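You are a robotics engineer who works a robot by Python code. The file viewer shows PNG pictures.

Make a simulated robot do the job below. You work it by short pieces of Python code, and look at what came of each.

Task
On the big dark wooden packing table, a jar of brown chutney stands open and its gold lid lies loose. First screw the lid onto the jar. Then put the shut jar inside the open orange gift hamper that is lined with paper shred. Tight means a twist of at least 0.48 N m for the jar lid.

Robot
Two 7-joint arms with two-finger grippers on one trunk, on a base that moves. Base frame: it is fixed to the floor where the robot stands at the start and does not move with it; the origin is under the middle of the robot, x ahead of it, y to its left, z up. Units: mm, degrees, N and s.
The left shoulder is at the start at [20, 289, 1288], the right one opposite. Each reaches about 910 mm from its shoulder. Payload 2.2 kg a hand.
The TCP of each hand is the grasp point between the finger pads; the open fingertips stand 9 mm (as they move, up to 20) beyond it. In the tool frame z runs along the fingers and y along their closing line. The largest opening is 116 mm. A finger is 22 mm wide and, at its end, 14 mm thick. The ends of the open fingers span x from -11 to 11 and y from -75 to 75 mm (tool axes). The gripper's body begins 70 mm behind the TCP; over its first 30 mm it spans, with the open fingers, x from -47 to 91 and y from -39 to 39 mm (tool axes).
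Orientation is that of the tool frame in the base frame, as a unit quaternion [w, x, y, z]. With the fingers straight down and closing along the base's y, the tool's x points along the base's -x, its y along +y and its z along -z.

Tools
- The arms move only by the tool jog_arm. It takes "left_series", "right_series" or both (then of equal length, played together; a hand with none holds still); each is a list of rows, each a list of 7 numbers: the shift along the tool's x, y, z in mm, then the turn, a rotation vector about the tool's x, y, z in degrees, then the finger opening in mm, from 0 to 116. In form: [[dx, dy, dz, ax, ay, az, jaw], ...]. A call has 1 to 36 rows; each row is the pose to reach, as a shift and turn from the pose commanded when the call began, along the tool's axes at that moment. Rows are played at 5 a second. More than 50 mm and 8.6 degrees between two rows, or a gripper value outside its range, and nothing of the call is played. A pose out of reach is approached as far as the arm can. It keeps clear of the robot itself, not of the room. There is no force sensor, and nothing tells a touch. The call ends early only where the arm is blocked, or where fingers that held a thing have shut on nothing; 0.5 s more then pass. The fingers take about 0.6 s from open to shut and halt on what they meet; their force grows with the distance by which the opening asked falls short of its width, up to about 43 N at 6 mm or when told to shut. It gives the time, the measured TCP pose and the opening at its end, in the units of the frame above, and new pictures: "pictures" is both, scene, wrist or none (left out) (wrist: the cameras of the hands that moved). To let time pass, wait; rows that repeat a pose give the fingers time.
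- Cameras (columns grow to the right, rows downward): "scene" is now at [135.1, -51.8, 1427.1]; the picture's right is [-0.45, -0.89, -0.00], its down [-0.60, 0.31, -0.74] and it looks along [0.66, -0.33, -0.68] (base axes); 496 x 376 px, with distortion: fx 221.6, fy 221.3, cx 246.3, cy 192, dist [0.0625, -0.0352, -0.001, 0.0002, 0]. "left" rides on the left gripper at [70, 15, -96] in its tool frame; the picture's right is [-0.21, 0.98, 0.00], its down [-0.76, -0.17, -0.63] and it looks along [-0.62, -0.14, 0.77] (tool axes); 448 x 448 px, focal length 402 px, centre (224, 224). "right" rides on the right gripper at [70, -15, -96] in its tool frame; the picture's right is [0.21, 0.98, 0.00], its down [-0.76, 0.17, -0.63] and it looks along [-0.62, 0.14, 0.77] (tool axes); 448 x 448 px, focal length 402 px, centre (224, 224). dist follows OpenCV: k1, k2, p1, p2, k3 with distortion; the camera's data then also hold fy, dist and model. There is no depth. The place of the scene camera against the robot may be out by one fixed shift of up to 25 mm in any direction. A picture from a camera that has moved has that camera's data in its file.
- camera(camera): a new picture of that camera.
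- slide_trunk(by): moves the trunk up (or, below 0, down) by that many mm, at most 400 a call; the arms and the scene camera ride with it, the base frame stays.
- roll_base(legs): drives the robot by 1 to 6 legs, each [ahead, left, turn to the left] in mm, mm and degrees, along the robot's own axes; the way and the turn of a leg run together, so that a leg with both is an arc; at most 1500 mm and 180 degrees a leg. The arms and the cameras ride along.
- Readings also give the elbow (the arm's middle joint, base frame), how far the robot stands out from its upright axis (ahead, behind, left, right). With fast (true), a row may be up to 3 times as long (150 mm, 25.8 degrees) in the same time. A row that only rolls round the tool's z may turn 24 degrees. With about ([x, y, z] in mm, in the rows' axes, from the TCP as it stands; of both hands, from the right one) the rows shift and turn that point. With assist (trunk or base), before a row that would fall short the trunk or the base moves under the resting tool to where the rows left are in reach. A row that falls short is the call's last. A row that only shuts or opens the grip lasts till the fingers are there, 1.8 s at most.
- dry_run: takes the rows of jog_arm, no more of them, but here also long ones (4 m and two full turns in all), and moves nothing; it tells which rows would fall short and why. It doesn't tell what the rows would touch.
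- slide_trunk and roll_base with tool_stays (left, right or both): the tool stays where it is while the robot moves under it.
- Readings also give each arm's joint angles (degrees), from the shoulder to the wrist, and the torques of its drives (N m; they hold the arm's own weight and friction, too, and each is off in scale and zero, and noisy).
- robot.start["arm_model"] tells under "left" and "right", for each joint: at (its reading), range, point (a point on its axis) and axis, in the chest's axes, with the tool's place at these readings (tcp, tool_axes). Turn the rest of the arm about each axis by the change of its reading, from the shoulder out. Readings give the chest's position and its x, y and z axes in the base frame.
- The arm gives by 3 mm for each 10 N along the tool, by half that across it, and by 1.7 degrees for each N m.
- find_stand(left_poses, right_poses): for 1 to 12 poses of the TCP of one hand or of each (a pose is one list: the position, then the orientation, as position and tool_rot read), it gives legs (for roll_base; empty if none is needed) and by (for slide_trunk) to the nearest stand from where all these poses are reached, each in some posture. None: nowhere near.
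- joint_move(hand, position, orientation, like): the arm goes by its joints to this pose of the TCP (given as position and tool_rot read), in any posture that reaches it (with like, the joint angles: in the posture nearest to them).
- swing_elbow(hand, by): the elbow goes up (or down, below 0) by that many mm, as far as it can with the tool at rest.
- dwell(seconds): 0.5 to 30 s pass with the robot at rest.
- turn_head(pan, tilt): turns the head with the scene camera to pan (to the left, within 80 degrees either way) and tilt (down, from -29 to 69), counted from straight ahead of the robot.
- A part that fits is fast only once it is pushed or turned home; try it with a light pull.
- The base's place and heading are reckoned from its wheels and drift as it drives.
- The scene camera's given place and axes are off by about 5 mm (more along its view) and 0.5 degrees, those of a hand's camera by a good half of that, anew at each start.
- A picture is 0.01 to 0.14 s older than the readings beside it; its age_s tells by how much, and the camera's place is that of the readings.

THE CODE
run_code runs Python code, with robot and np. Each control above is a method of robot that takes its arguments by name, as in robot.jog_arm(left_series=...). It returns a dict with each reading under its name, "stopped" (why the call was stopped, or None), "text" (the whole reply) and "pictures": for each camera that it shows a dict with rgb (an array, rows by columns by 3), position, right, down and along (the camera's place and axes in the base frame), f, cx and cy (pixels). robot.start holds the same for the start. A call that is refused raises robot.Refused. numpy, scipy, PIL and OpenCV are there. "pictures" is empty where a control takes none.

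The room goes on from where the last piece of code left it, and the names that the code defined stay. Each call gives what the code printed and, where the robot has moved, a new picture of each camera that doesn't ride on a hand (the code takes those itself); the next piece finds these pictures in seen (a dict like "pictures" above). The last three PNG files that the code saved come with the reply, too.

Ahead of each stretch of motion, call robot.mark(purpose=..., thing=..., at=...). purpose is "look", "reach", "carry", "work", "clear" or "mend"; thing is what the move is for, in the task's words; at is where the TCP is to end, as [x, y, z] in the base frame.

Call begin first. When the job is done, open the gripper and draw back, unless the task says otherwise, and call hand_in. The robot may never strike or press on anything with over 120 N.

Request:
begin()

```text
The code runs in /workdir/runs/start0.
t: 0.0
left_position: [322.7, -65.4, 1284.5]
left_tool_rot: [0.0, 0.0, 1.0, 0.0]
left_grip_width: 114.1
left_joint angles: [153.8, -4.7, 61.2, 98.8, -22.8, -65.6, 69.0]
left_joint torques: [11.47, 10.19, 2.97, -7.97, 0.15, -0.03, 0.05]
left_elbow: [192.4, 231.8, 1605.5]
right_position: [321.8, -347.5, 1358.2]
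right_tool_rot: [0.0, -0.001, 1.0, 0.001]
right_grip_width: 114.4
right_joint angles: [169.8, 55.4, 44.4, 118.3, -45.2, -97.1, 48.2]
right_joint torques: [6.32, -7.15, 4.62, -6.64, -0.09, -0.06, -0.04]
right_elbow: [81.9, -575.8, 1503.1]
trunk travel left (down, up): [-432.0, 58.0]
robot x, y, heading: [-5.9, -1.8, 0.1]
stands out: [377.0, 280.0, 347.0, 663.0]
chest position: [2.6, -4.1, 1288.3]
chest axes: [[1.0, 0.0, -0.0026], [0.0, 1.0, 0.0031], [0.0026, -0.0031, 1.0]]
head pan, tilt: [-27.0, 42.3]
at 0 s; pictures: scene
```

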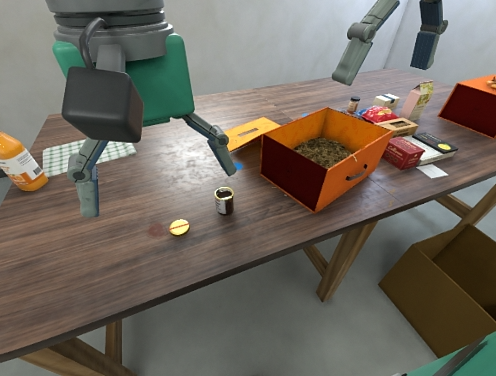

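```python
import numpy as np, json
from PIL import Image
s=robot.start
for k,v in s.items():
    if k not in('pictures','text'): print(k, v)
P={}
for c in ['scene','left','right']:
    r=robot.camera(camera=c)
    p=r['pictures'][c]; P[c]=p
    print(c,{k:v for k,v in p.items() if k!='rgb'})
    im=Image.fromarray(p['rgb']); im=im.resize((im.width*2,im.height*2),Image.LANCZOS); im.save(f'{c}.png')
```

```text
stopped None
t 0.0
left_position [322.7, -65.4, 1284.5]
left_tool_rot [0.0, 0.0, 1.0, 0.0]
left_grip_width 114.1
left_joint angles [153.8, -4.7, 61.2, 98.8, -22.8, -65.6, 69.0]
left_joint torques [11.47, 10.19, 2.97, -7.97, 0.15, -0.03, 0.05]
left_elbow [192.4, 231.8, 1605.5]
right_position [321.8, -347.5, 1358.2]
right_tool_rot [0.0, -0.001, 1.0, 0.001]
right_grip_width 114.4
right_joint angles [169.8, 55.4, 44.4, 118.3, -45.2, -97.1, 48.2]
right_joint torques [6.32, -7.15, 4.62, -6.64, -0.09, -0.06, -0.04]
right_elbow [81.9, -575.8, 1503.1]
trunk travel left (down, up) [-432.0, 58.0]
robot x, y, heading [-5.9, -1.8, 0.1]
stands out [377.0, 280.0, 347.0, 663.0]
chest position [2.6, -4.1, 1288.3]
chest axes [[1.0, 0.0, -0.0026], [0.0, 1.0, 0.0031], [0.0026, -0.0031, 1.0]]
head pan, tilt [-27.0, 42.3]
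arm_model {'left': {'at': [153.76, -4.65, 61.23, 98.8, -22.81, -65.61, 68.97], 'range': [[-66.0, 170.0], [-23.0, 147.0], [-147.0, 147.0], [2.0, 144.0], [-164.0, 164.0], [-115.0, 115.0], [-172.0, 172.0]], 'point': [[16.7, 219.6, 0.4], [16.7, 292.5, 0.2], [64.6, 284.0, 98.0], [188.8, 236.7, 317.6], [239.7, 138.4, 300.2], [314.9, -56.3, 207.3], [315.1, -56.6, 152.3]], 'axis': [[0.0, -1.0, 0.0031], [-0.8981, 0.0014, 0.4398], [-0.4384, 0.0784, -0.8954], [0.8044, 0.4786, -0.352], [-0.3292, 0.8522, 0.4066], [-0.9332, -0.3593, -0.0024], [-0.0047, 0.0055, 1.0]], 'slides': [False, False, False, False, False, False, False], 'tcp': [315.8, -57.4, -0.3], 'tool_axes': [[-1.0, -0.0005, -0.0047], [-0.0004, 1.0, -0.0056], [0.0047, -0.0055, -1.0]]}, 'right': {'at': [169.81, 55.45, 44.42, 118.33, -45.17, -97.1, 48.16], 'range': [[-66.0, 170.0], [-23.0, 147.0], [-147.0, 147.0], [2.0, 144.0], [-164.0, 164.0], [-115.0, 115.0], [-172.0, 172.0]], 'point': [[16.7, -211.7, 1.7], [16.7, -284.6, 2.0], [27.5, -374.4, 63.2], [77.8, -571.3, 220.0], [163.5, -508.4, 255.2], [314.4, -339.2, 283.3], [314.6, -339.4, 228.3]], 'axis': [[0.0, -1.0, 0.0031], [0.9847, -0.0005, -0.1744], [0.0989, -0.8219, 0.561], [-0.5867, 0.4072, 0.7], [0.6606, 0.7406, 0.1228], [0.7458, -0.6661, 0.0054], [0.0035, -0.0041, -1.0]], 'slides': [False, False, False, False, False, False, False], 'tcp': [315.2, -340.0, 75.6], 'tool_axes': [[-1.0, -0.0013, -0.0035], [-0.0012, 1.0, -0.0041], [0.0035, -0.0041, -1.0]]}}
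scene {'position': array([ 135.1,  -51.8, 1427.1]), 'right': array([-0.4541, -0.8909, -0.0016]), 'down': array([-0.602 ,  0.3081, -0.7367]), 'along': array([ 0.6568, -0.3336, -0.6763]), 'f': 221.6, 'cx': 246.3, 'cy': 192.0, 'fy': 221.3, 'dist': array([ 0.0625, -0.0352, -0.001 ,  0.0002,  0.    ]), 'model': 'radial', 'age_s': 0.102}
left {'position': array([ 253.9,  -50. , 1379.1]), 'right': array([0.2145, 0.9767, 0.0016]), 'down': array([ 0.7556, -0.1669,  0.6334]), 'along': array([ 0.619 , -0.1348, -0.7738]), 'f': 402.4, 'cx': 224.0, 'cy': 224.0, 'age_s': 0.113}
right {'position': array([ 251.6, -363.9, 1453.9]), 'right': array([-0.2176,  0.976 ,  0.0025]), 'down': array([0.7563, 0.167 , 0.6325]), 'along': array([ 0.6169,  0.1396, -0.7746]), 'f': 402.4, 'cx': 224.0, 'cy': 224.0, 'age_s': 0.112}
at 0 s; pictures: scene.png, left.png, right.png
```

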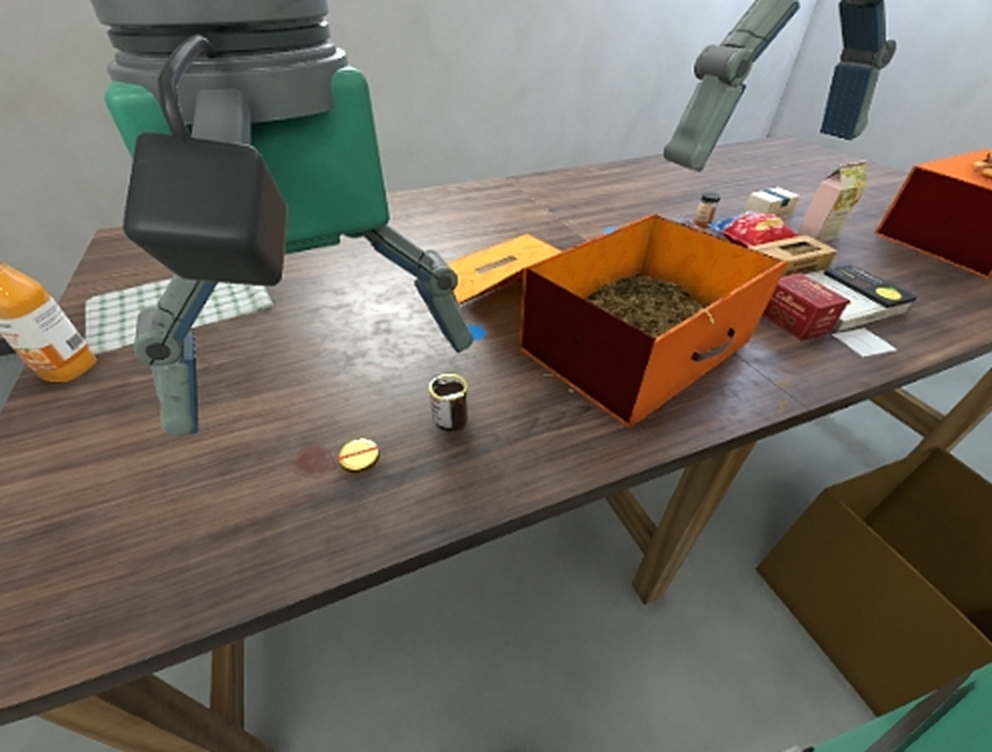

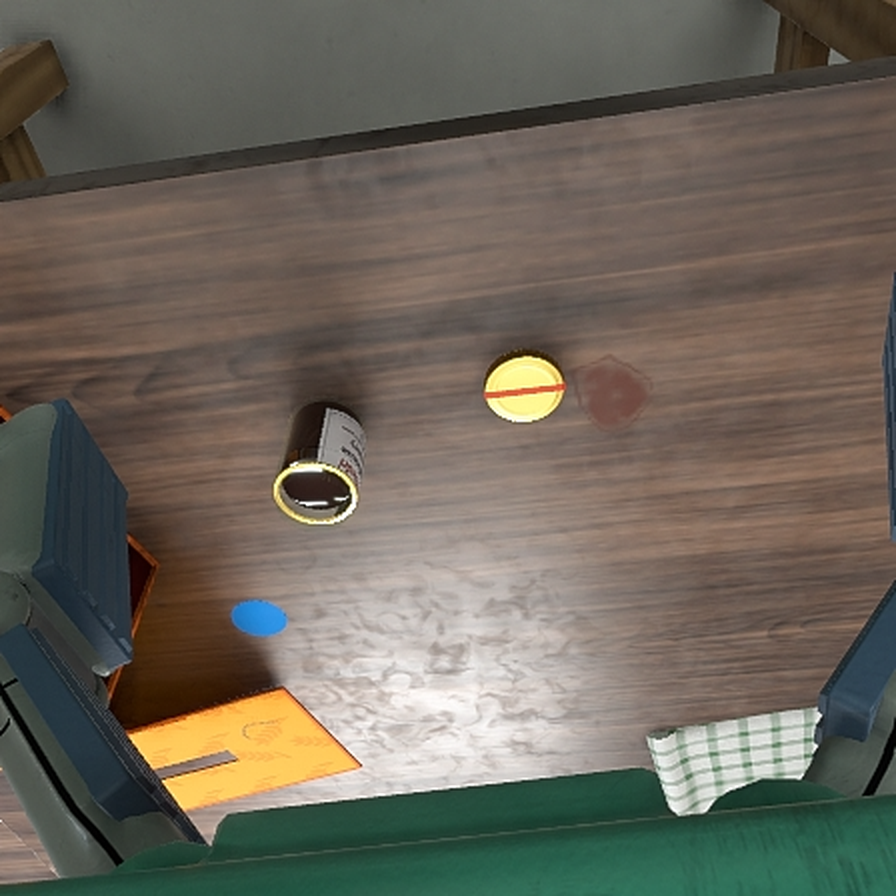

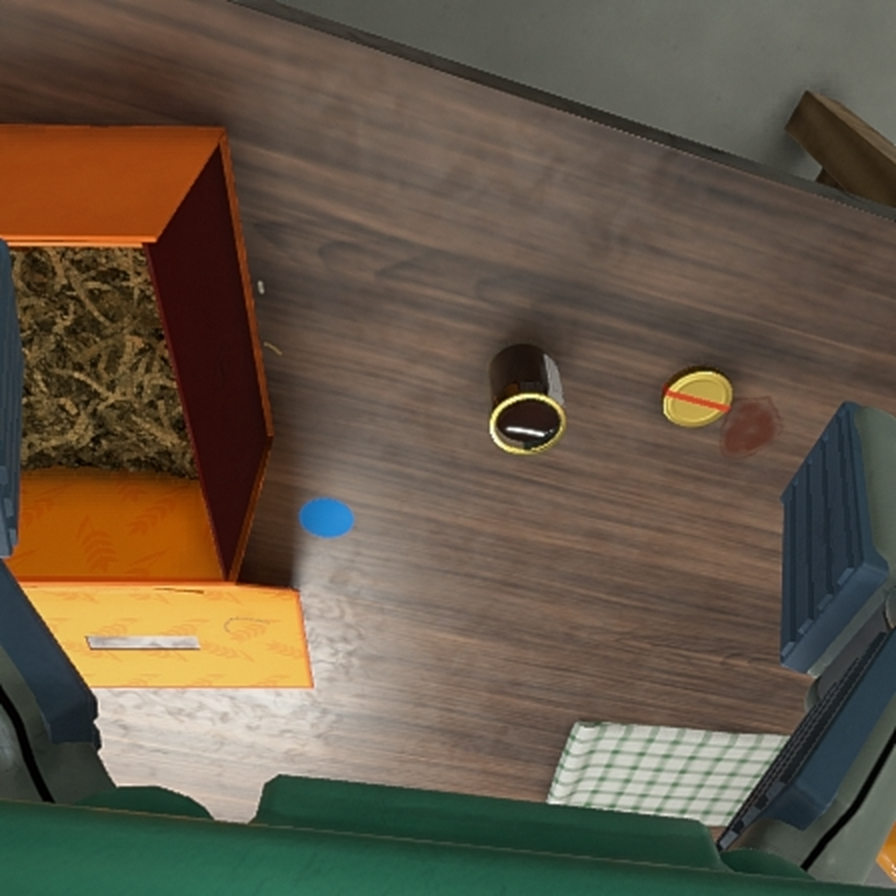

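```python
import cv2
from scipy.spatial.transform import Rotation as Rot
def ray(p,u,v):
    if 'dist' in p:
        K=np.array([[p['f'],0,p['cx']],[0,p['fy'],p['cy']],[0,0,1]])
        x,y=cv2.undistortPoints(np.array([[[u,v]]],float),K,np.array(p['dist']))[0,0]
    else: x,y=(u-p['cx'])/p['f'],(v-p['cy'])/p['f']
    d=x*np.array(p['right'])+y*np.array(p['down'])+np.array(p['along'])
    return np.array(p['position'],float),d/np.linalg.norm(d)
def proj(p,X):
    X=np.atleast_2d(X)-np.array(p['position'])
    c=np.stack([X@np.array(p['right']),X@np.array(p['down']),X@np.array(p['along'])],1)
    if 'dist' in p:
        K=np.array([[p['f'],0,p['cx']],[0,p['fy'],p['cy']],[0,0,1]])
        return cv2.projectPoints(c,np.zeros(3),np.zeros(3),K,np.array(p['dist']))[0][:,0]
    return np.stack([p['cx']+p['f']*c[:,0]/c[:,2],p['cy']+p['f']*c[:,1]/c[:,2]],1)
def tri(obs):
    A=np.zeros((3,3));b=np.zeros(3);R=[]
    for p,u,v in obs:
        o,d=ray(p,u,v);M=np.eye(3)-np.outer(d,d);A+=M;b+=M@o;R.append((o,M))
    X=np.linalg.solve(A,b)
    return X.round(1),[round(float(np.linalg.norm(M@(X-o))),1) for o,M in R]
def onz(p,u,v,z):
    o,d=ray(p,u,v);return o+d*(z-o[2])/d[2]
def crop(p,u0,v0,w,h,k,name=None):
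    im=Image.fromarray(p['rgb']).crop((u0,v0,u0+w,v0+h)).resize((w*k,h*k),Image.BICUBIC)
    if name: im.save(name)
    return im
crop(P['scene'],160,170,100,80,9,'a.png')
crop(P['left'],120,160,180,120,6,'b.png')
crop(P['right'],230,150,160,100,6,'c.png')
```

```text
at 0 s; pictures: a.png, b.png, c.png
```

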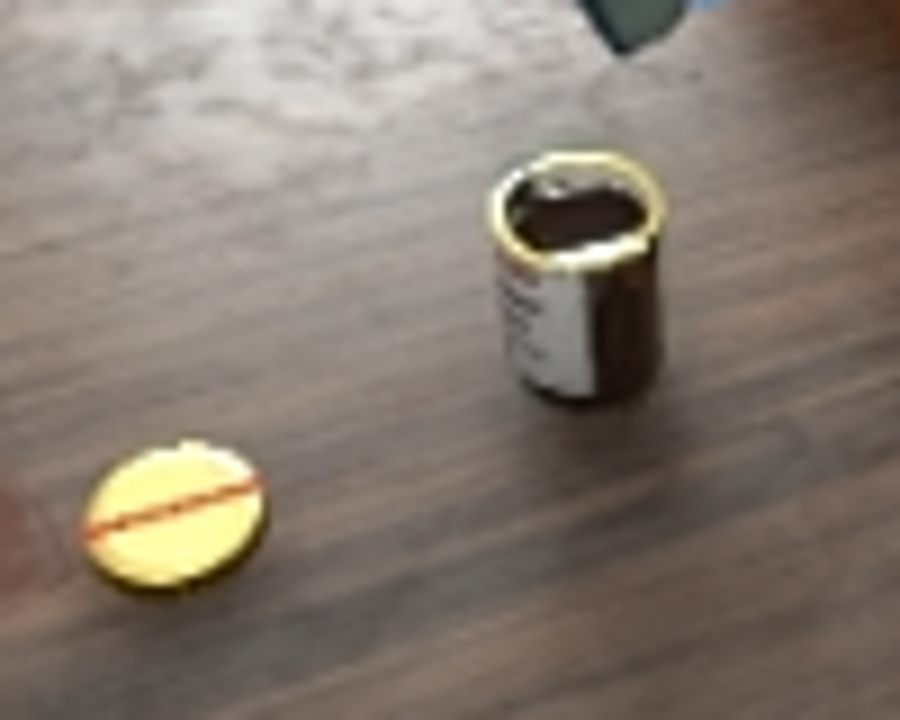

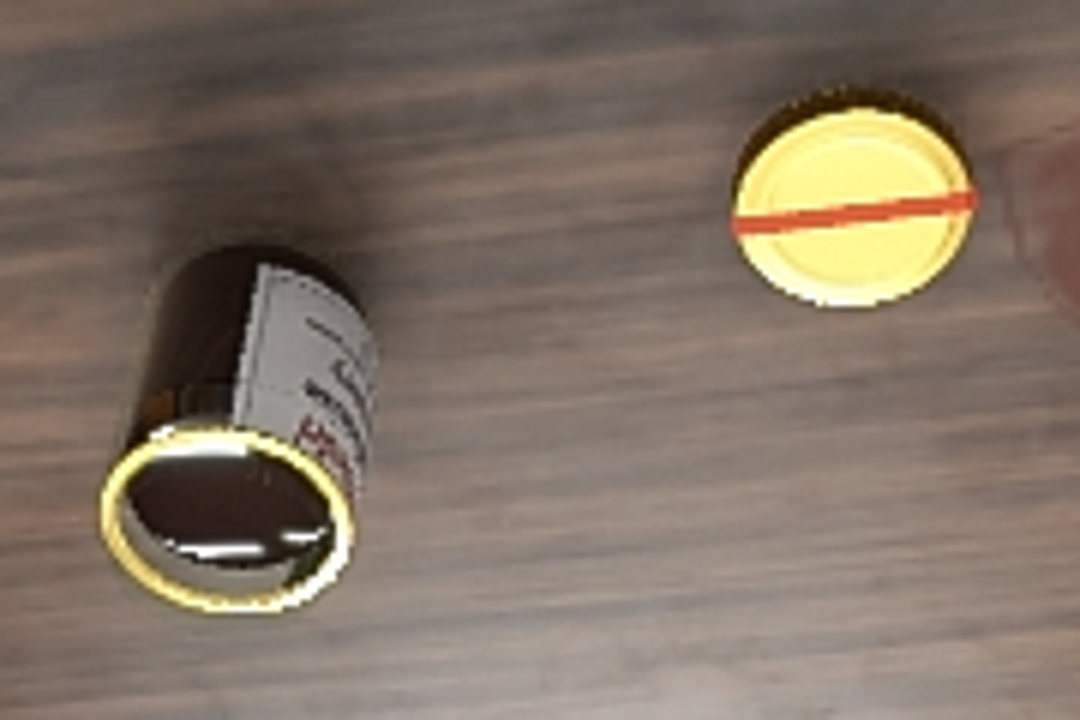

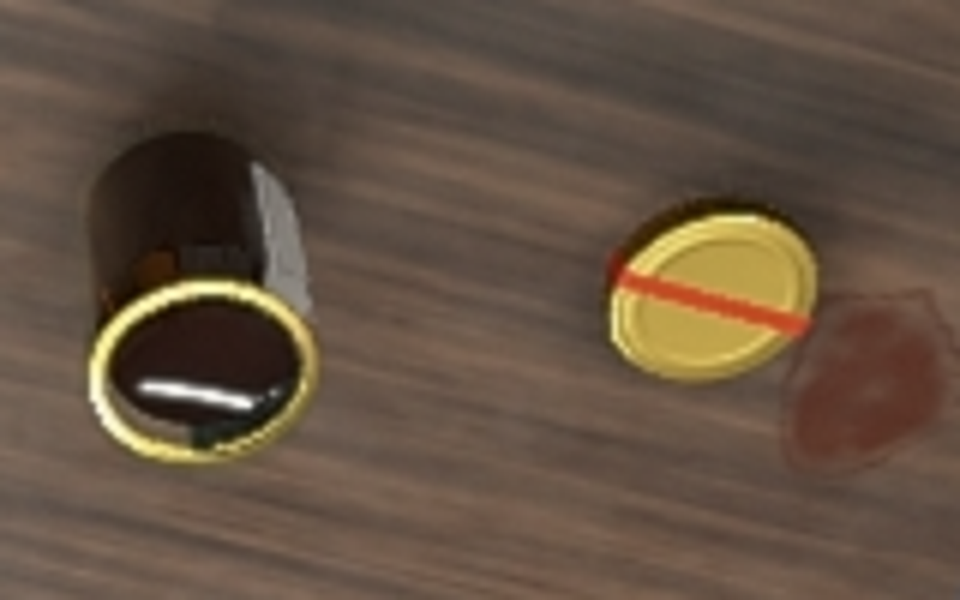

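```python
S,L,R=P['scene'],P['left'],P['right']
rim=[(S,160+576/9,170+211/9),(L,120+227/6,160+520/6),(R,230+204/6,150+372/6)]
lid=[(S,160+174/9,170+514/9),(L,120+854/6,160+208/6),(R,230+713/6,150+297/6)]
blue=[(L,259/2,618/2),(R,327/2,517/2)]
for n,o in [('rim',rim),('lid',lid)]:
    print(n,tri(o),tri(o[1:]))
print('blue',tri(blue))
print('hamper lid corner',tri([(L,361/2,766/2),(R,313/2,687/2)]),tri([(L,284/2,687/2),(R,300/2,590/2)]))
print('towel corner',tri([(L,649/2,735/2),(R,577/2,722/2)]))
print('stain',tri([(L,613/2,392/2),(R,751/2,426/2)]))
print('hamper top corners',tri([(S,656/2,338/2),(R,152/2,243/2)]),tri([(S,524/2,270/2),(R,232/2,582/2)]))
print('hamper bottom corners',tri([(S,631/2,425/2),(R,226/2,129/2)]),tri([(S,521/2,349/2),(R,272/2,437/2)]))
```

```text
rim (array([ 607.5, -219.4,  963.4]), [4.0, 2.4, 1.8]) (array([ 605. , -221. ,  964.8]), [0.2, 0.2])
lid (array([598.9, -65.9, 896.7]), [3.7, 1.8, 2.0]) (array([597.1, -67.4, 897. ]), [0.4, 0.4])
blue (array([ 815.8, -358.2,  884.9]), [0.1, 0.1])
hamper lid corner (array([1100.4, -339.5,  884.8]), [1.2, 1.2]) (array([ 927.8, -372.9,  885.8]), [0.4, 0.4])
towel corner (array([1105.2,   -5.1,  885. ]), [0.6, 0.6])
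stain (array([620.5,  -3.7, 887.3]), [0.4, 0.4])
hamper top corners (array([ 467.4, -472.7, 1060.8]), [3.9, 3.9]) (array([ 738.8, -420.9, 1048. ]), [1.2, 1.2])
hamper bottom corners (array([ 461.5, -469.8,  892.9]), [3.7, 3.7]) (array([ 732.2, -419.5,  879.3]), [0.9, 0.9])
at 0 s; pictures: none, as the robot has not moved
```

```python
def circ(c,r,n=60):
    a=np.linspace(0,2*np.pi,n,endpoint=False);return np.array(c)+np.stack([r*np.cos(a),r*np.sin(a),0*a],1)
def fitc(pts):
    pts=np.array(pts);A=np.c_[2*pts[:,:2],np.ones(len(pts))];b=(pts[:,:2]**2).sum(1)
    x=np.linalg.lstsq(A,b,rcond=None)[0];return x[:2].round(1),round(float(np.sqrt(x[2]+x[0]**2+x[1]**2)),1)
print('lid L',fitc([onz(L,120+u/6,160+v/6,897) for u,v in [(734,222),(975,200),(858,108),(850,307),(770,140),(945,145),(765,280),(940,275)]]))
print('lid R',fitc([onz(R,230+u/6,150+v/6,897) for u,v in [(609,315),(817,277),(735,212),(690,381)]]))
print('rim L',fitc([onz(L,120+u/6,160+v/6,964.8) for u,v in [(99,515),(356,530),(215,428),(245,613)]]))
print('rim R',fitc([onz(R,230+u/6,150+v/6,964.8) for u,v in [(88,380),(319,360),(210,280),(195,464)]]))
print('base L',fitc([onz(L,120+u/6,160+v/6,885) for u,v in [(160,300),(255,245),(375,335),(335,270),(195,258)]]))
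print('base R',fitc([onz(R,230+u/6,150+v/6,885) for u,v in [(86,210),(180,131),(285,190),(250,150),(115,157)]]))
for n,(u,v) in dict(nl=(656,338),fl=(524,270),fr=(654,215),nr=(785,262)).items():
    print(n,onz(S,u/2,v/2,1052).round())
print([onz(R,u/2,v/2,885).round() for u,v in [(226,129),(272,437),(0,124)]])
print([onz(R,u/2,v/2,1052).round() for u,v in [(152,243),(232,582),(5,240),(20,583)]])
print('edge',[onz(L,u/2,v/2,885).round() for u,v in [(0,200),(450,137),(890,78)]])
print('shred',onz(R,25/2,470/2,900),onz(R,195/2,480/2,900),onz(R,25/2,470/2,930),onz(R,195/2,480/2,930))
crop(S,250,95,160,130,6,'a.png')
crop(R,0,50,160,260,4,'b.png')
```

```text
lid L (array([598.6, -67.8]), 29.4)
lid R (array([597.3, -67.5]), 29.3)
rim L (array([ 606.4, -221.2]), 29.5)
rim R (array([ 605.6, -221. ]), 29.6)
base L (array([ 612.3, -223.4]), 28.4)
base R (array([ 610.5, -218.3]), 28.5)
nl [ 480. -483. 1052.]
fl [ 734. -417. 1052.]
fr [ 810. -773. 1052.]
nr [ 547. -828. 1052.]
[array([ 461., -472.,  885.]), array([ 726., -419.,  885.]), array([ 491., -624.,  885.])]
[array([ 468., -476., 1052.]), array([ 732., -421., 1052.]), array([ 483., -552., 1052.]), array([ 767., -575., 1052.])]
edge [array([ 390., -369.,  885.]), array([413., -83., 885.]), array([435., 172., 885.])]
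shred [ 800.62268352 -633.18720985  900.        ] [ 779.76310007 -482.45545724  900.        ] [ 770.88684581 -618.6022373   930.        ] [ 751.15704663 -476.03432758  930.        ]
at 0 s; pictures: a.png, b.png
```

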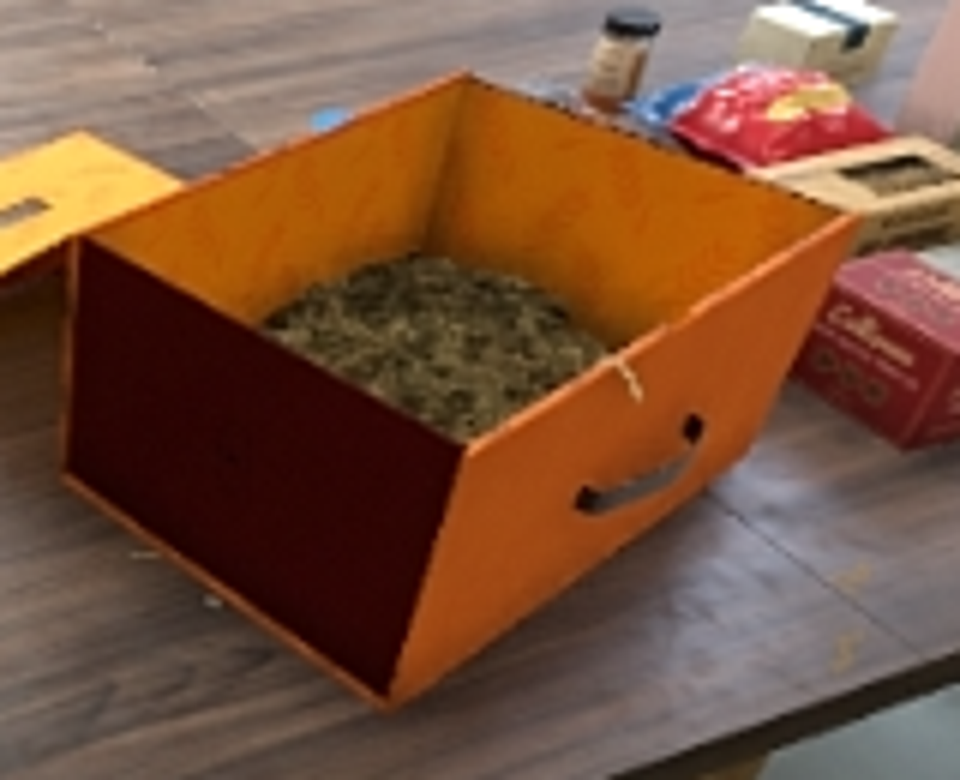

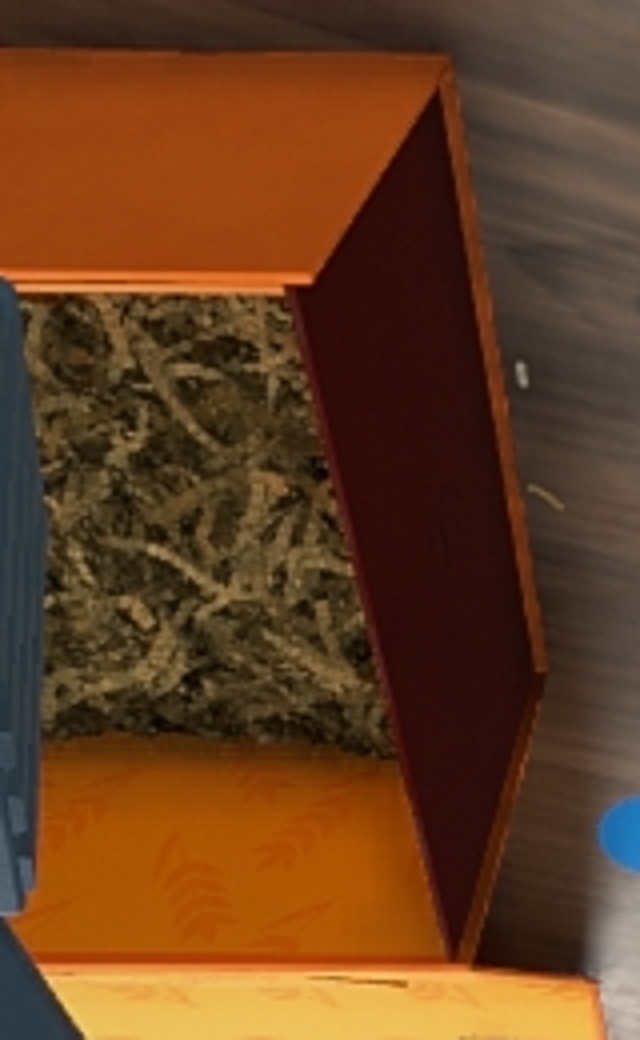

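```python
from PIL import ImageDraw
def q2R(q): return Rot.from_quat([q[1],q[2],q[3],q[0]]).as_matrix()
def R2q(M):
    x,y,z,w=Rot.from_matrix(M).as_quat();return [float(w),float(x),float(y),float(z)]
def down(az):  # fingers down, camera (tool x) at azimuth az
    a=np.radians(az);x=np.array([np.cos(a),np.sin(a),0]);z=np.array([0,0,-1.]);return np.c_[x,np.cross(z,x),z]
def side(yaw,pitch): # camera up
    a,t=np.radians([yaw,pitch]);z=np.array([np.cos(a)*np.cos(t),np.sin(a)*np.cos(t),-np.sin(t)])
    x=np.array([np.cos(a)*np.sin(t),np.sin(a)*np.sin(t),np.cos(t)]);return np.c_[x,np.cross(z,x),z]
print('box floor',onz(S,379,286,0).round(),onz(S,437,358,0).round(),'leg',onz(S,324,301,0).round())
for z in (250,300,350,400): print(z,onz(S,413,246,z).round(),onz(S,467,225,z).round(),onz(S,495,335,z).round())
lp=[[598,-67,906]+R2q(down(180)),[606,-221,976]+R2q(down(180)),[600,-590,1030]+R2q(down(120)),[600,-590,1170]+R2q(down(120))]
rp=[[606,-221,928]+R2q(side(30,10))]
print(robot.find_stand(left_poses=lp,right_poses=rp)['text'])
print(robot.find_stand(left_poses=lp[:2],right_poses=rp)['text'])
k=4
im=crop(S,20,0,240,230,k);d=ImageDraw.Draw(im)
T=np.array(s['left_position']);M=q2R(s['left_tool_rot'])
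def dot(p,X,col,u0,v0,k,d,lab=None):
    for u,v in proj(p,X):
        x,y=(u-u0)*k,(v-v0)*k;d.ellipse([x-2,y-2,x+2,y+2],fill=col)
        if lab:d.text((x+4,y),lab,fill=col)
for t in [(0,0,0),(0,57,9),(0,-57,9),(0,75,9),(0,-75,9),(70,15,-96),(0,39,-70),(0,-39,-70),(0,-39,-100),(0,0,-70)]:
    dot(S,T+M@np.array(t),'red',20,0,k,d,str(t))
im.save('a.png')
```

```text
box floor [  339. -1107.     0.] [  -62. -1055.     0.] leg [ 423. -730.    0.]
250 [  383. -1313.   250.] [  328. -1778.   250.] [ -107. -1205.   250.]
300 [  372. -1259.   300.] [  320. -1705.   300.] [  -97. -1156.   300.]
350 [  362. -1206.   350.] [  312. -1631.   350.] [  -87. -1107.   350.]
400 [  351. -1152.   400.] [  304. -1558.   400.] [  -76. -1058.   400.]
legs: [[225.0, -450.0, 0.0]]
by: 0.0
legs: [[225.0, -150.0, 0.0]]
by: 0.0
at 0 s; pictures: scene, a.png
```

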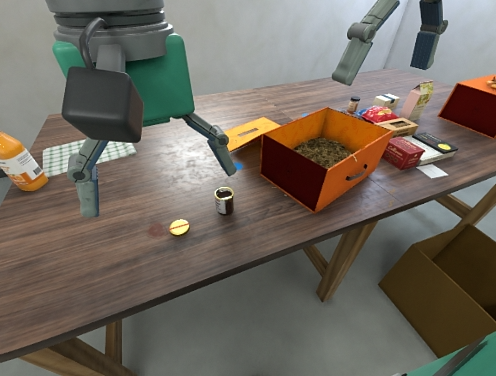

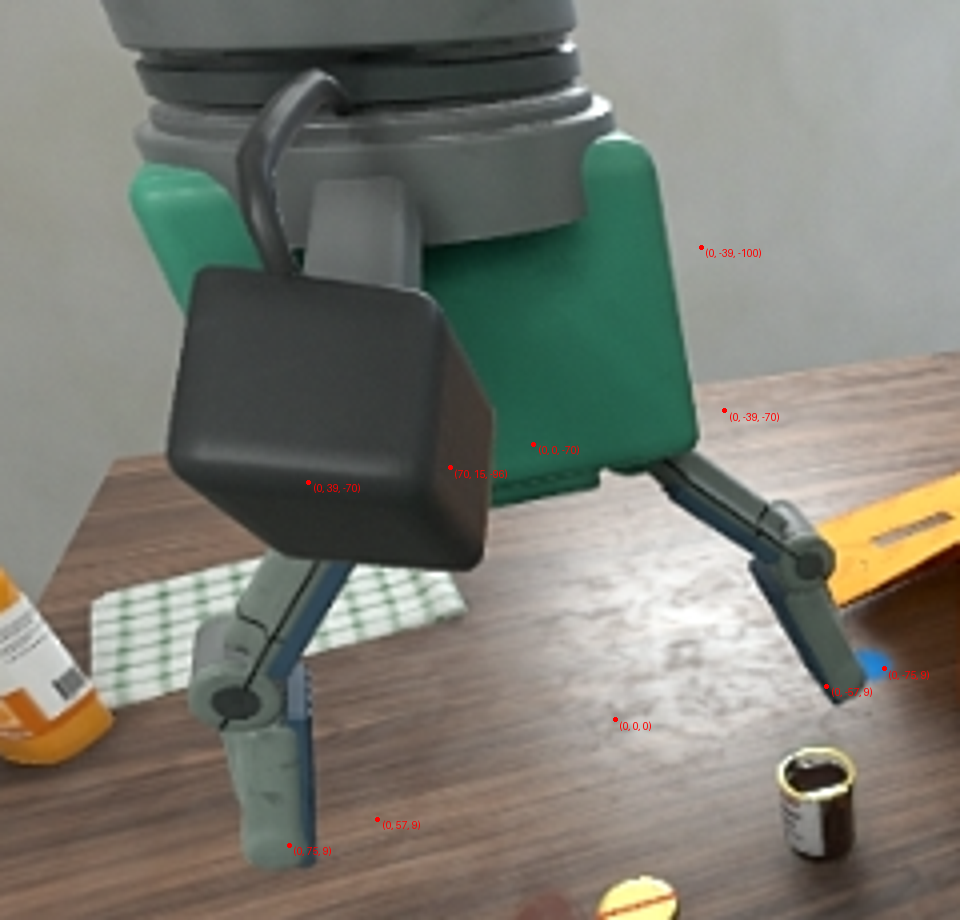

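```python
from scipy.optimize import least_squares
AM=s['arm_model']
def fk(h,q):
    m=AM[h];Rm=np.eye(3);t=np.zeros(3);pts=[]
    for i in range(7):
        a=np.array(m['axis'][i]);a=a/np.linalg.norm(a);p=np.array(m['point'][i])
        pts.append(Rm@p+t)
        Ri=Rot.from_rotvec(a*np.radians(q[i]-m['at'][i])).as_matrix()
        t=Rm@(p-Ri@p)+t;Rm=Rm@Ri
    return Rm@np.array(m['tcp'])+t,Rm@np.array(m['tool_axes']).T,np.array(pts)
def ik(h,X,M,C,CR,q0):
    Xc=CR.T@(np.array(X)-C);Mc=CR.T@M;rg=np.array(AM[h]['range'])
    def f(q):
        p,m,_=fk(h,q);return np.r_[p-Xc,300*Rot.from_matrix(m@Mc.T).as_rotvec(),0.02*(q-q0)]
    r=least_squares(f,np.clip(q0,rg[:,0]+.1,rg[:,1]-.1),bounds=(rg[:,0],rg[:,1]))
    return r.x,np.linalg.norm(r.fun[:6]),C+CR@fk(h,r.x)[2][3]
for b in [(90,-345,-20),(100,-370,-22)]:
    CR=Rot.from_euler('z',b[2],degrees=True).as_matrix();C=np.array([b[0],b[1],1288.])+CR@np.array([8,-2,0])
    print(b)
    q=np.array(AM['left']['at'])
    for X,az in [([598,-67,906],240),([606,-221,976],260),([606,-221,976],160),([606,-221,976],60),([606,-221,976],-40),([600,-590,1180],0),([600,-590,1030],0)]:
        q,e,el=ik('left',X,down(az),C,CR,q);print(' L',X,az,q.round(),round(e,1),el.round())
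    for yaw in (20,35):
        q=np.array(AM['right']['at'])
        for X,p in [([400,-500,1200],60),([520,-280,1000],20),([606,-221,930],10)]:
            q,e,el=ik('right',X,side(yaw,p),C,CR,q);print(' R',yaw,X,q.round(),round(e,1),el.round())
print(robot.dry_run(left_series=[[-100,0,200,0,0,0,100]]))
```

```text
(90, -345, -20)
 L [598, -67, 906] 240 [123.  20. -11. 116. -19.  -5.  77.] 0.0 [ 541.  -61. 1446.]
 L [606, -221, 976] 260 [130.   0.  -0. 115.  -1. -15. 100.] 0.0 [ 494. -180. 1499.]
 L [606, -221, 976] 160 [129.  12.   8. 115. -44. -20.  38.] 0.0 [ 515. -115. 1491.]
 L [606, -221, 976] 60 [126.  24.  18. 115. -68. -32. -44.] 0.0 [ 532.  -46. 1462.]
 L [606, -221, 976] -40 [ 122.   32.   27.  115.  -77.  -41. -139.] 0.0 [ 539.   -3. 1433.]
 L [600, -590, 1180] 0 [ 119.  -12.   53.   56.  -41.  -77. -108.] 0.0 [ 476. -281. 1443.]
 L [600, -590, 1030] 0 [ 107.  -14.   47.   58.  -47.  -63. -106.] 0.0 [ 495. -298. 1370.]
 R 20 [400, -500, 1200] [170.  -4.  37. 137.   4.  -3. 172.] 6.7 [ 112. -611. 1642.]
 R 20 [520, -280, 1000] [ 97. -23.  48. 105.   7.  74. 133.] 0.0 [ 377. -580. 1311.]
 R 20 [606, -221, 930] [ 67. -23.  54.  69. -18.  61. 120.] 0.0 [ 347. -568. 1147.]
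 R 35 [400, -500, 1200] [167.   1.  35. 136.  31.  -7. 127.] 0.0 [ 118. -645. 1640.]
 R 35 [520, -280, 1000] [105. -23.  41. 107.  -7.  62. 144.] 0.0 [ 373. -581. 1350.]
 R 35 [606, -221, 930] [ 77. -23.  44.  72. -26.  51. 138.] 0.0 [ 364. -578. 1192.]
(100, -370, -22)
 L [598, -67, 906] 240 [124.  25. -16. 119. -20.  -2.  73.] 0.0 [ 557.  -69. 1449.]
 L [606, -221, 976] 260 [132.   4.  -4. 120.  -0. -12.  97.] 0.0 [ 513. -193. 1507.]
 L [606, -221, 976] 160 [132.  14.   3. 120. -46. -16.  38.] 0.0 [ 527. -137. 1501.]
 L [606, -221, 976] 60 [130.  26.  12. 120. -71. -28. -42.] 0.0 [ 542.  -67. 1477.]
 L [606, -221, 976] -40 [ 130.   -8.  -12.  120. -128.   18.  -71.] 0.0 [ 490. -261. 1498.]
 L [600, -590, 1180] 0 [ 140.  -23.   14.   75. -164.   60.   40.] 38.6 [ 394. -336. 1525.]
 L [600, -590, 1030] 0 [ 126.  -23.   13.   78. -164.   43.   36.] 51.9 [ 443. -355. 1458.]
 R 20 [400, -500, 1200] [160.   5.  50. 136.  98.  18.  77.] 0.1 [ 144. -701. 1627.]
 R 20 [520, -280, 1000] [ 90. -23.  53. 102.   6.  75. 124.] 0.0 [ 379. -614. 1273.]
 R 20 [606, -221, 930] [ 56. -23.  65.  65. -27.  56. 108.] 0.0 [ 321. -587. 1098.]
 R 35 [400, -500, 1200] [168.  -2.  40. 135.  34.  -6. 129.] 0.0 [ 120. -649. 1640.]
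 R 35 [520, -280, 1000] [100. -23.  46. 104.  -5.  60. 135.] 0.0 [ 378. -616. 1323.]
 R 35 [606, -221, 930] [ 69. -23.  52.  68. -29.  46. 127.] 0.0 [ 353. -604. 1156.]
{'stopped': None, 'text': 'every row is in reach', 'every row is in reach': '', 'pictures': {}}
at 0 s; pictures: scene
```

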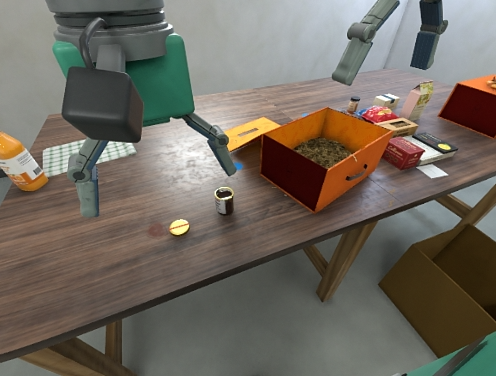

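```python
def ikm(h,X,M,C,CR,q0):
    Xc=CR.T@(np.array(X)-C);Mc=CR.T@M;rg=np.array(AM[h]['range'])
    def f(q):
        p,m,_=fk(h,q);mg=np.minimum(q-rg[:,0],rg[:,1]-q)
        return np.r_[p-Xc,300*Rot.from_matrix(m@Mc.T).as_rotvec(),0.1*np.maximum(0,35-mg)]
    r=least_squares(f,np.clip(q0,rg[:,0]+.1,rg[:,1]-.1),bounds=(rg[:,0],rg[:,1]),max_nfev=60)
    return r.x,np.linalg.norm(r.fun[:6]),C+CR@fk(h,r.x)[2][3]
for b in [(90,-345,-20),(120,-390,-8),(120,-420,0),(100,-150,-8),(110,-200,-5)]:
    CR=Rot.from_euler('z',b[2],degrees=True).as_matrix();C=np.array([b[0],b[1],1288.])+CR@np.array([8,-2,0])
    print(b)
    for X,az in [([606,-221,976],260),([590,-570,1180],0)]:
        q,e,el=ikm('left',X,down(az),C,CR,np.array([119,0,53,70,-41,-67,100 if az else -108.]));print(' L',X,az,q.round(),round(e,1),el.round())
    for yaw in (25,45):
        q,e,el=ikm('right',[606,-221,930],side(yaw,10),C,CR,np.array([40,0,60,80,-30,50,100.]));print(' R',yaw,q.round(),round(e,1),el.round())
```

```text
(90, -345, -20)
 L [606, -221, 976] 260 [129.  11.   8. 115. -43. -20. 137.] 0.0 [ 514. -117. 1491.]
 L [590, -570, 1180] 0 [110.  -3.  73.  64. -64. -84. -97.] 0.0 [ 519. -241. 1407.]
 R 25 [ 40. -12.  90.  71. -41.  40.  87.] 0.0 [ 264. -601. 1023.]
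 R 45 [ 46.  -7.  90.  70. -39.  16.  88.] 0.0 [ 281. -641. 1040.]
(120, -390, -8)
 L [606, -221, 976] 260 [126.  10.  17. 111. -51. -26. 138.] 0.0 [ 498.  -93. 1476.]
 L [590, -570, 1180] 0 [ 110.  -10.   78.   65.  -65.  -85. -100.] 0.1 [ 502. -244. 1405.]
 R 25 [ 39.  -8.  90.  78. -41.  54.  87.] 0.0 [ 338. -631. 1013.]
 R 45 [ 44.  -0.  90.  81. -37.  31.  86.] 0.0 [ 359. -681. 1027.]
(120, -420, 0)
 L [606, -221, 976] 260 [121.  12.  26. 104. -56. -35. 135.] 0.0 [ 467.  -67. 1449.]
 L [590, -570, 1180] 0 [ 110.  -15.   79.   61.  -65.  -85. -106.] 0.1 [ 469. -255. 1401.]
 R 25 [ 40.  -6.  90.  78. -40.  61.  90.] 0.0 [ 378. -638. 1017.]
 R 45 [ 44.   2.  90.  83. -38.  38.  89.] 0.0 [ 400. -691. 1029.]
(100, -150, -8)
 L [606, -221, 976] 260 [109.  -5.  44.  80. -56. -51. 153.] 0.1 [ 502.   31. 1383.]
 L [590, -570, 1180] 0 [ 100.  -23.   90.   49.  -82.  -78. -100.] 142.5 [ 456.  -79. 1346.]
 R 25 [ 61.  25.  69. 103. -39.  57. 111.] 0.0 [ 358. -604. 1114.]
 R 45 [ 63.  31.  70.  99. -59.  31. 127.] 0.0 [ 347. -636. 1132.]
(110, -200, -5)
 L [606, -221, 976] 260 [112.  -4.  41.  87. -55. -46. 151.] 0.1 [ 499.   13. 1402.]
 L [590, -570, 1180] 0 [ 101.  -23.   90.   51.  -80.  -81. -100.] 116.2 [ 461. -110. 1351.]
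 R 25 [ 57.  21.  72. 103. -37.  62. 106.] 0.0 [ 388. -619. 1092.]
 R 45 [ 64.  27.  67. 101. -51.  39. 121.] 0.0 [ 395. -652. 1132.]
at 0 s; pictures: none, as the robot has not moved
```

```python
robot.mark(purpose="reach",thing="gold lid",at=[598,-67,906])
r=robot.roll_base(legs=[[150,-313,-14]])
print(r['text'])
r=robot.turn_head(pan=14,tilt=48)
st=r
P1={}
def snap(cs=('scene','left','right'),save=True):
    o={}
    for c in cs:
        p=robot.camera(camera=c)['pictures'][c];o[c]=p
        if save:
            im=Image.fromarray(p['rgb']);im.resize((im.width*2,im.height*2),Image.LANCZOS).save(f'{c}.png')
    return o
P1=snap()
print(r['text'])
```

```text
t: 2.9
left_position: [407.6, -473.6, 1284.6]
left_tool_rot: [0.0, 0.116, 0.993, 0.001]
left_grip_width: 114.1
left_joint angles: [153.7, -4.8, 61.3, 98.5, -22.7, -65.8, 68.9]
left_joint torques: [11.76, 11.11, 2.92, -7.53, 0.02, -0.05, 0.04]
left_elbow: [350.6, -155.4, 1607.0]
right_position: [341.6, -748.4, 1358.6]
right_tool_rot: [-0.001, 0.115, 0.993, 0.003]
right_grip_width: 114.4
right_joint angles: [169.8, 55.6, 44.4, 118.2, -45.2, -97.2, 48.0]
right_joint torques: [6.6, -7.47, 4.66, -6.28, 0.11, 0.13, 0.02]
right_elbow: [55.1, -915.1, 1508.8]
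trunk travel left (down, up): [-432.0, 58.0]
robot x, y, heading: [110.5, -332.8, -13.0]
stands out: [377.0, 297.0, 346.0, 665.0]
chest position: [111.5, -339.6, 1286.4]
chest axes: [[0.9731, -0.2304, -0.0025], [0.2304, 0.9731, 0.004], [0.0015, -0.0045, 1.0]]
head pan, tilt: [-27.0, 42.3]
t: 4.4
left_position: [409.3, -471.9, 1283.5]
left_tool_rot: [0.0, 0.116, 0.993, 0.001]
left_grip_width: 114.1
left_joint angles: [153.7, -4.8, 61.2, 98.7, -22.8, -65.7, 69.0]
left_joint torques: [11.68, 9.83, 3.29, -8.69, 0.12, -0.16, 0.07]
left_elbow: [346.6, -151.0, 1604.8]
right_position: [342.0, -748.3, 1358.0]
right_tool_rot: [-0.002, 0.115, 0.993, 0.002]
right_grip_width: 114.4
right_joint angles: [169.8, 55.5, 44.4, 118.2, -45.2, -97.1, 48.0]
right_joint torques: [6.45, -6.8, 4.14, -6.23, -0.06, -0.08, -0.1]
right_elbow: [56.5, -913.0, 1504.9]
trunk travel left (down, up): [-432.0, 58.0]
robot x, y, heading: [106.4, -330.6, -13.3]
stands out: [378.0, 297.0, 347.0, 663.0]
chest position: [112.2, -337.5, 1286.5]
chest axes: [[0.9731, -0.2303, -0.0026], [0.2303, 0.9731, 0.003], [0.0019, -0.0035, 1.0]]
head pan, tilt: [14.0, 48.1]
at 4 s; pictures: scene, scene.png, left.png, right.png
```

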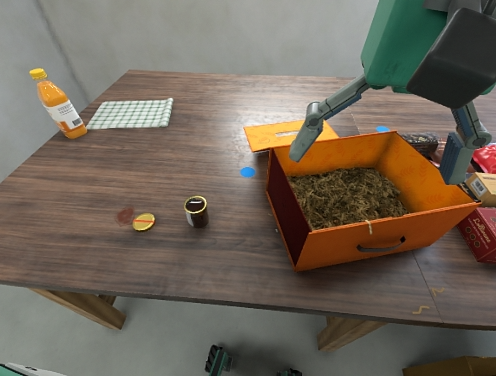

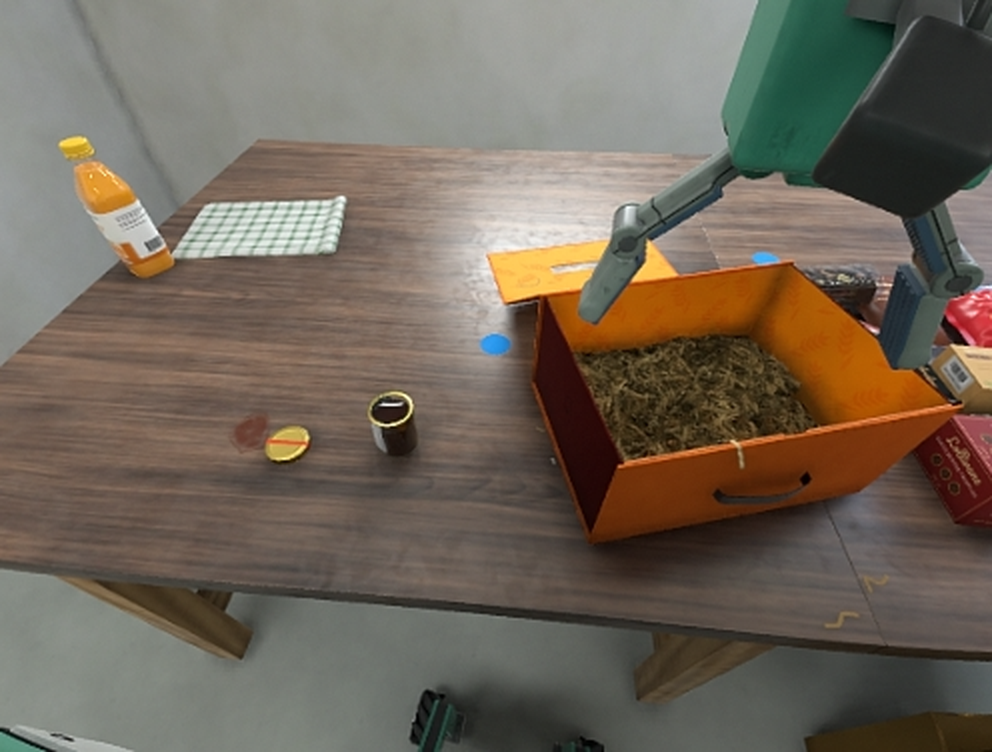

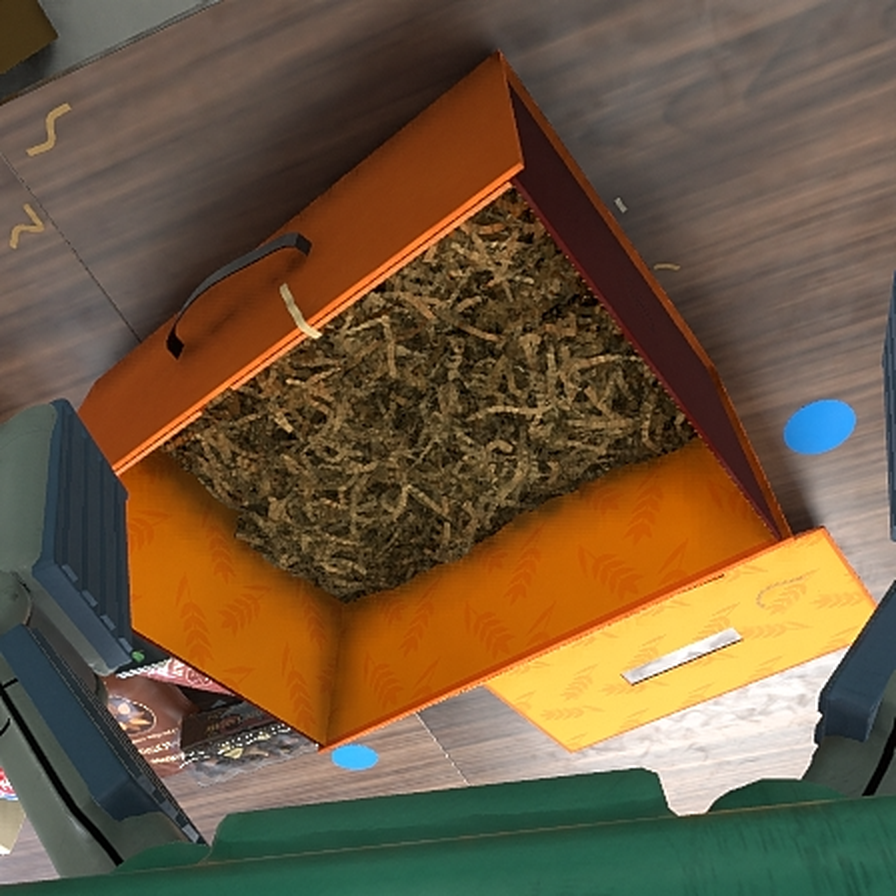

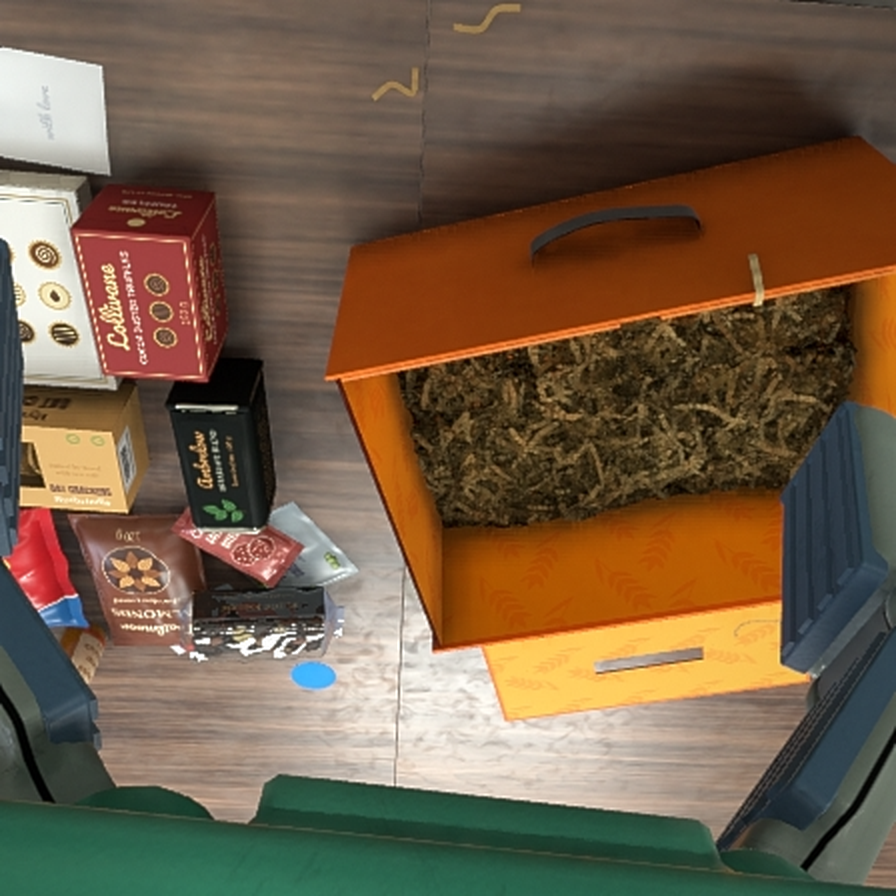

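```python
S1,L1,R1=P1['scene'],P1['left'],P1['right']
from scipy.ndimage import map_coordinates
def samp(p,X):
    uv=proj(p,X);g=p['rgb'].astype(float).mean(2)
    return map_coordinates(g,[uv[:,1]-.5,uv[:,0]-.5],order=1)
def sweep(pa,pb,x,y,zs,h=22):
    g=np.mgrid[-h:h+1:1.5,-h:h+1:1.5].reshape(2,-1).T+[x,y];sc=[]
    for z in zs:
        X=np.c_[g,np.full(len(g),z)];a,b=samp(pa,X),samp(pb,X)
        sc.append(np.corrcoef(a,b)[0,1] if a.std()>0 and b.std()>0 else -1)
    i=int(np.argmax(sc));return int(zs[i]),round(float(sc[i]),2)
for x in (590,620,650,680,710):
    print(x,[sweep(L1,R1,x,y,np.arange(880,1000)) for y in (-510,-540,-570,-600,-640,-680,-720)])
print('table',sweep(L1,R1,*onz(R1,200,44,885)[:2],np.arange(860,910)),sweep(L1,R1,*onz(R1,243,14,885)[:2],np.arange(860,910)))
print('fr',tri([(L1,321/2,750/2),(R1,434/2,651/2)]),'blue2',tri([(L1,354/2,757/2),(R1,313/2,675/2)]))
print('blue',onz(L1,820/2,427/2,885),onz(S1,495/2,344/2,885))
print('nl',onz(L1,523/2,168/2,1052),'fl',onz(L1,790/2,539/2,1052),'nr',onz(R1,326/2,378/2,1052))
print('lid',onz(S1,287/2,443/2,897),'rim',onz(S1,391/2,408/2,965))
print('old scene lid',onz(*lid[0],897),onz(*rim[0],965))
```

```text
590 [(939, 0.51), (938, 0.42), (937, 0.42), (941, 0.48), (946, 0.39), (944, 0.35), (955, 0.2)]
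620 [(947, 0.49), (944, 0.4), (936, 0.44), (939, 0.5), (942, 0.57), (942, 0.59), (940, 0.51)]
650 [(948, 0.63), (947, 0.61), (944, 0.43), (942, 0.52), (943, 0.55), (940, 0.55), (938, 0.6)]
680 [(948, 0.64), (948, 0.55), (948, 0.48), (944, 0.46), (945, 0.58), (939, 0.5), (941, 0.52)]
710 [(996, 0.94), (999, 0.94), (999, 0.74), (999, 0.44), (946, 0.56), (939, 0.51), (943, 0.59)]
table (886, 0.23) (903, 0.25)
fr (array([ 800.2, -763.8, 1057.5]), [0.1, 0.1]) blue2 (array([1083.5, -917.3,  878.3]), [0.5, 0.5])
blue [ 814.16407192 -344.83864124  885.        ] [ 817.33548445 -341.6026562   885.        ]
nl [ 464.97629823 -463.52186689 1052.        ] fl [ 732.02439678 -406.53751811 1052.        ] nr [ 540.90938644 -822.07644175 1052.        ]
lid [599.04783096 -53.18722702 897.        ] rim [ 608.24844864 -207.73494104  965.        ]
old scene lid [602.38160958 -63.46135813 897.        ] [ 609.13399409 -216.01251236  965.        ]
at 4 s; pictures: none, as the robot has not moved
```

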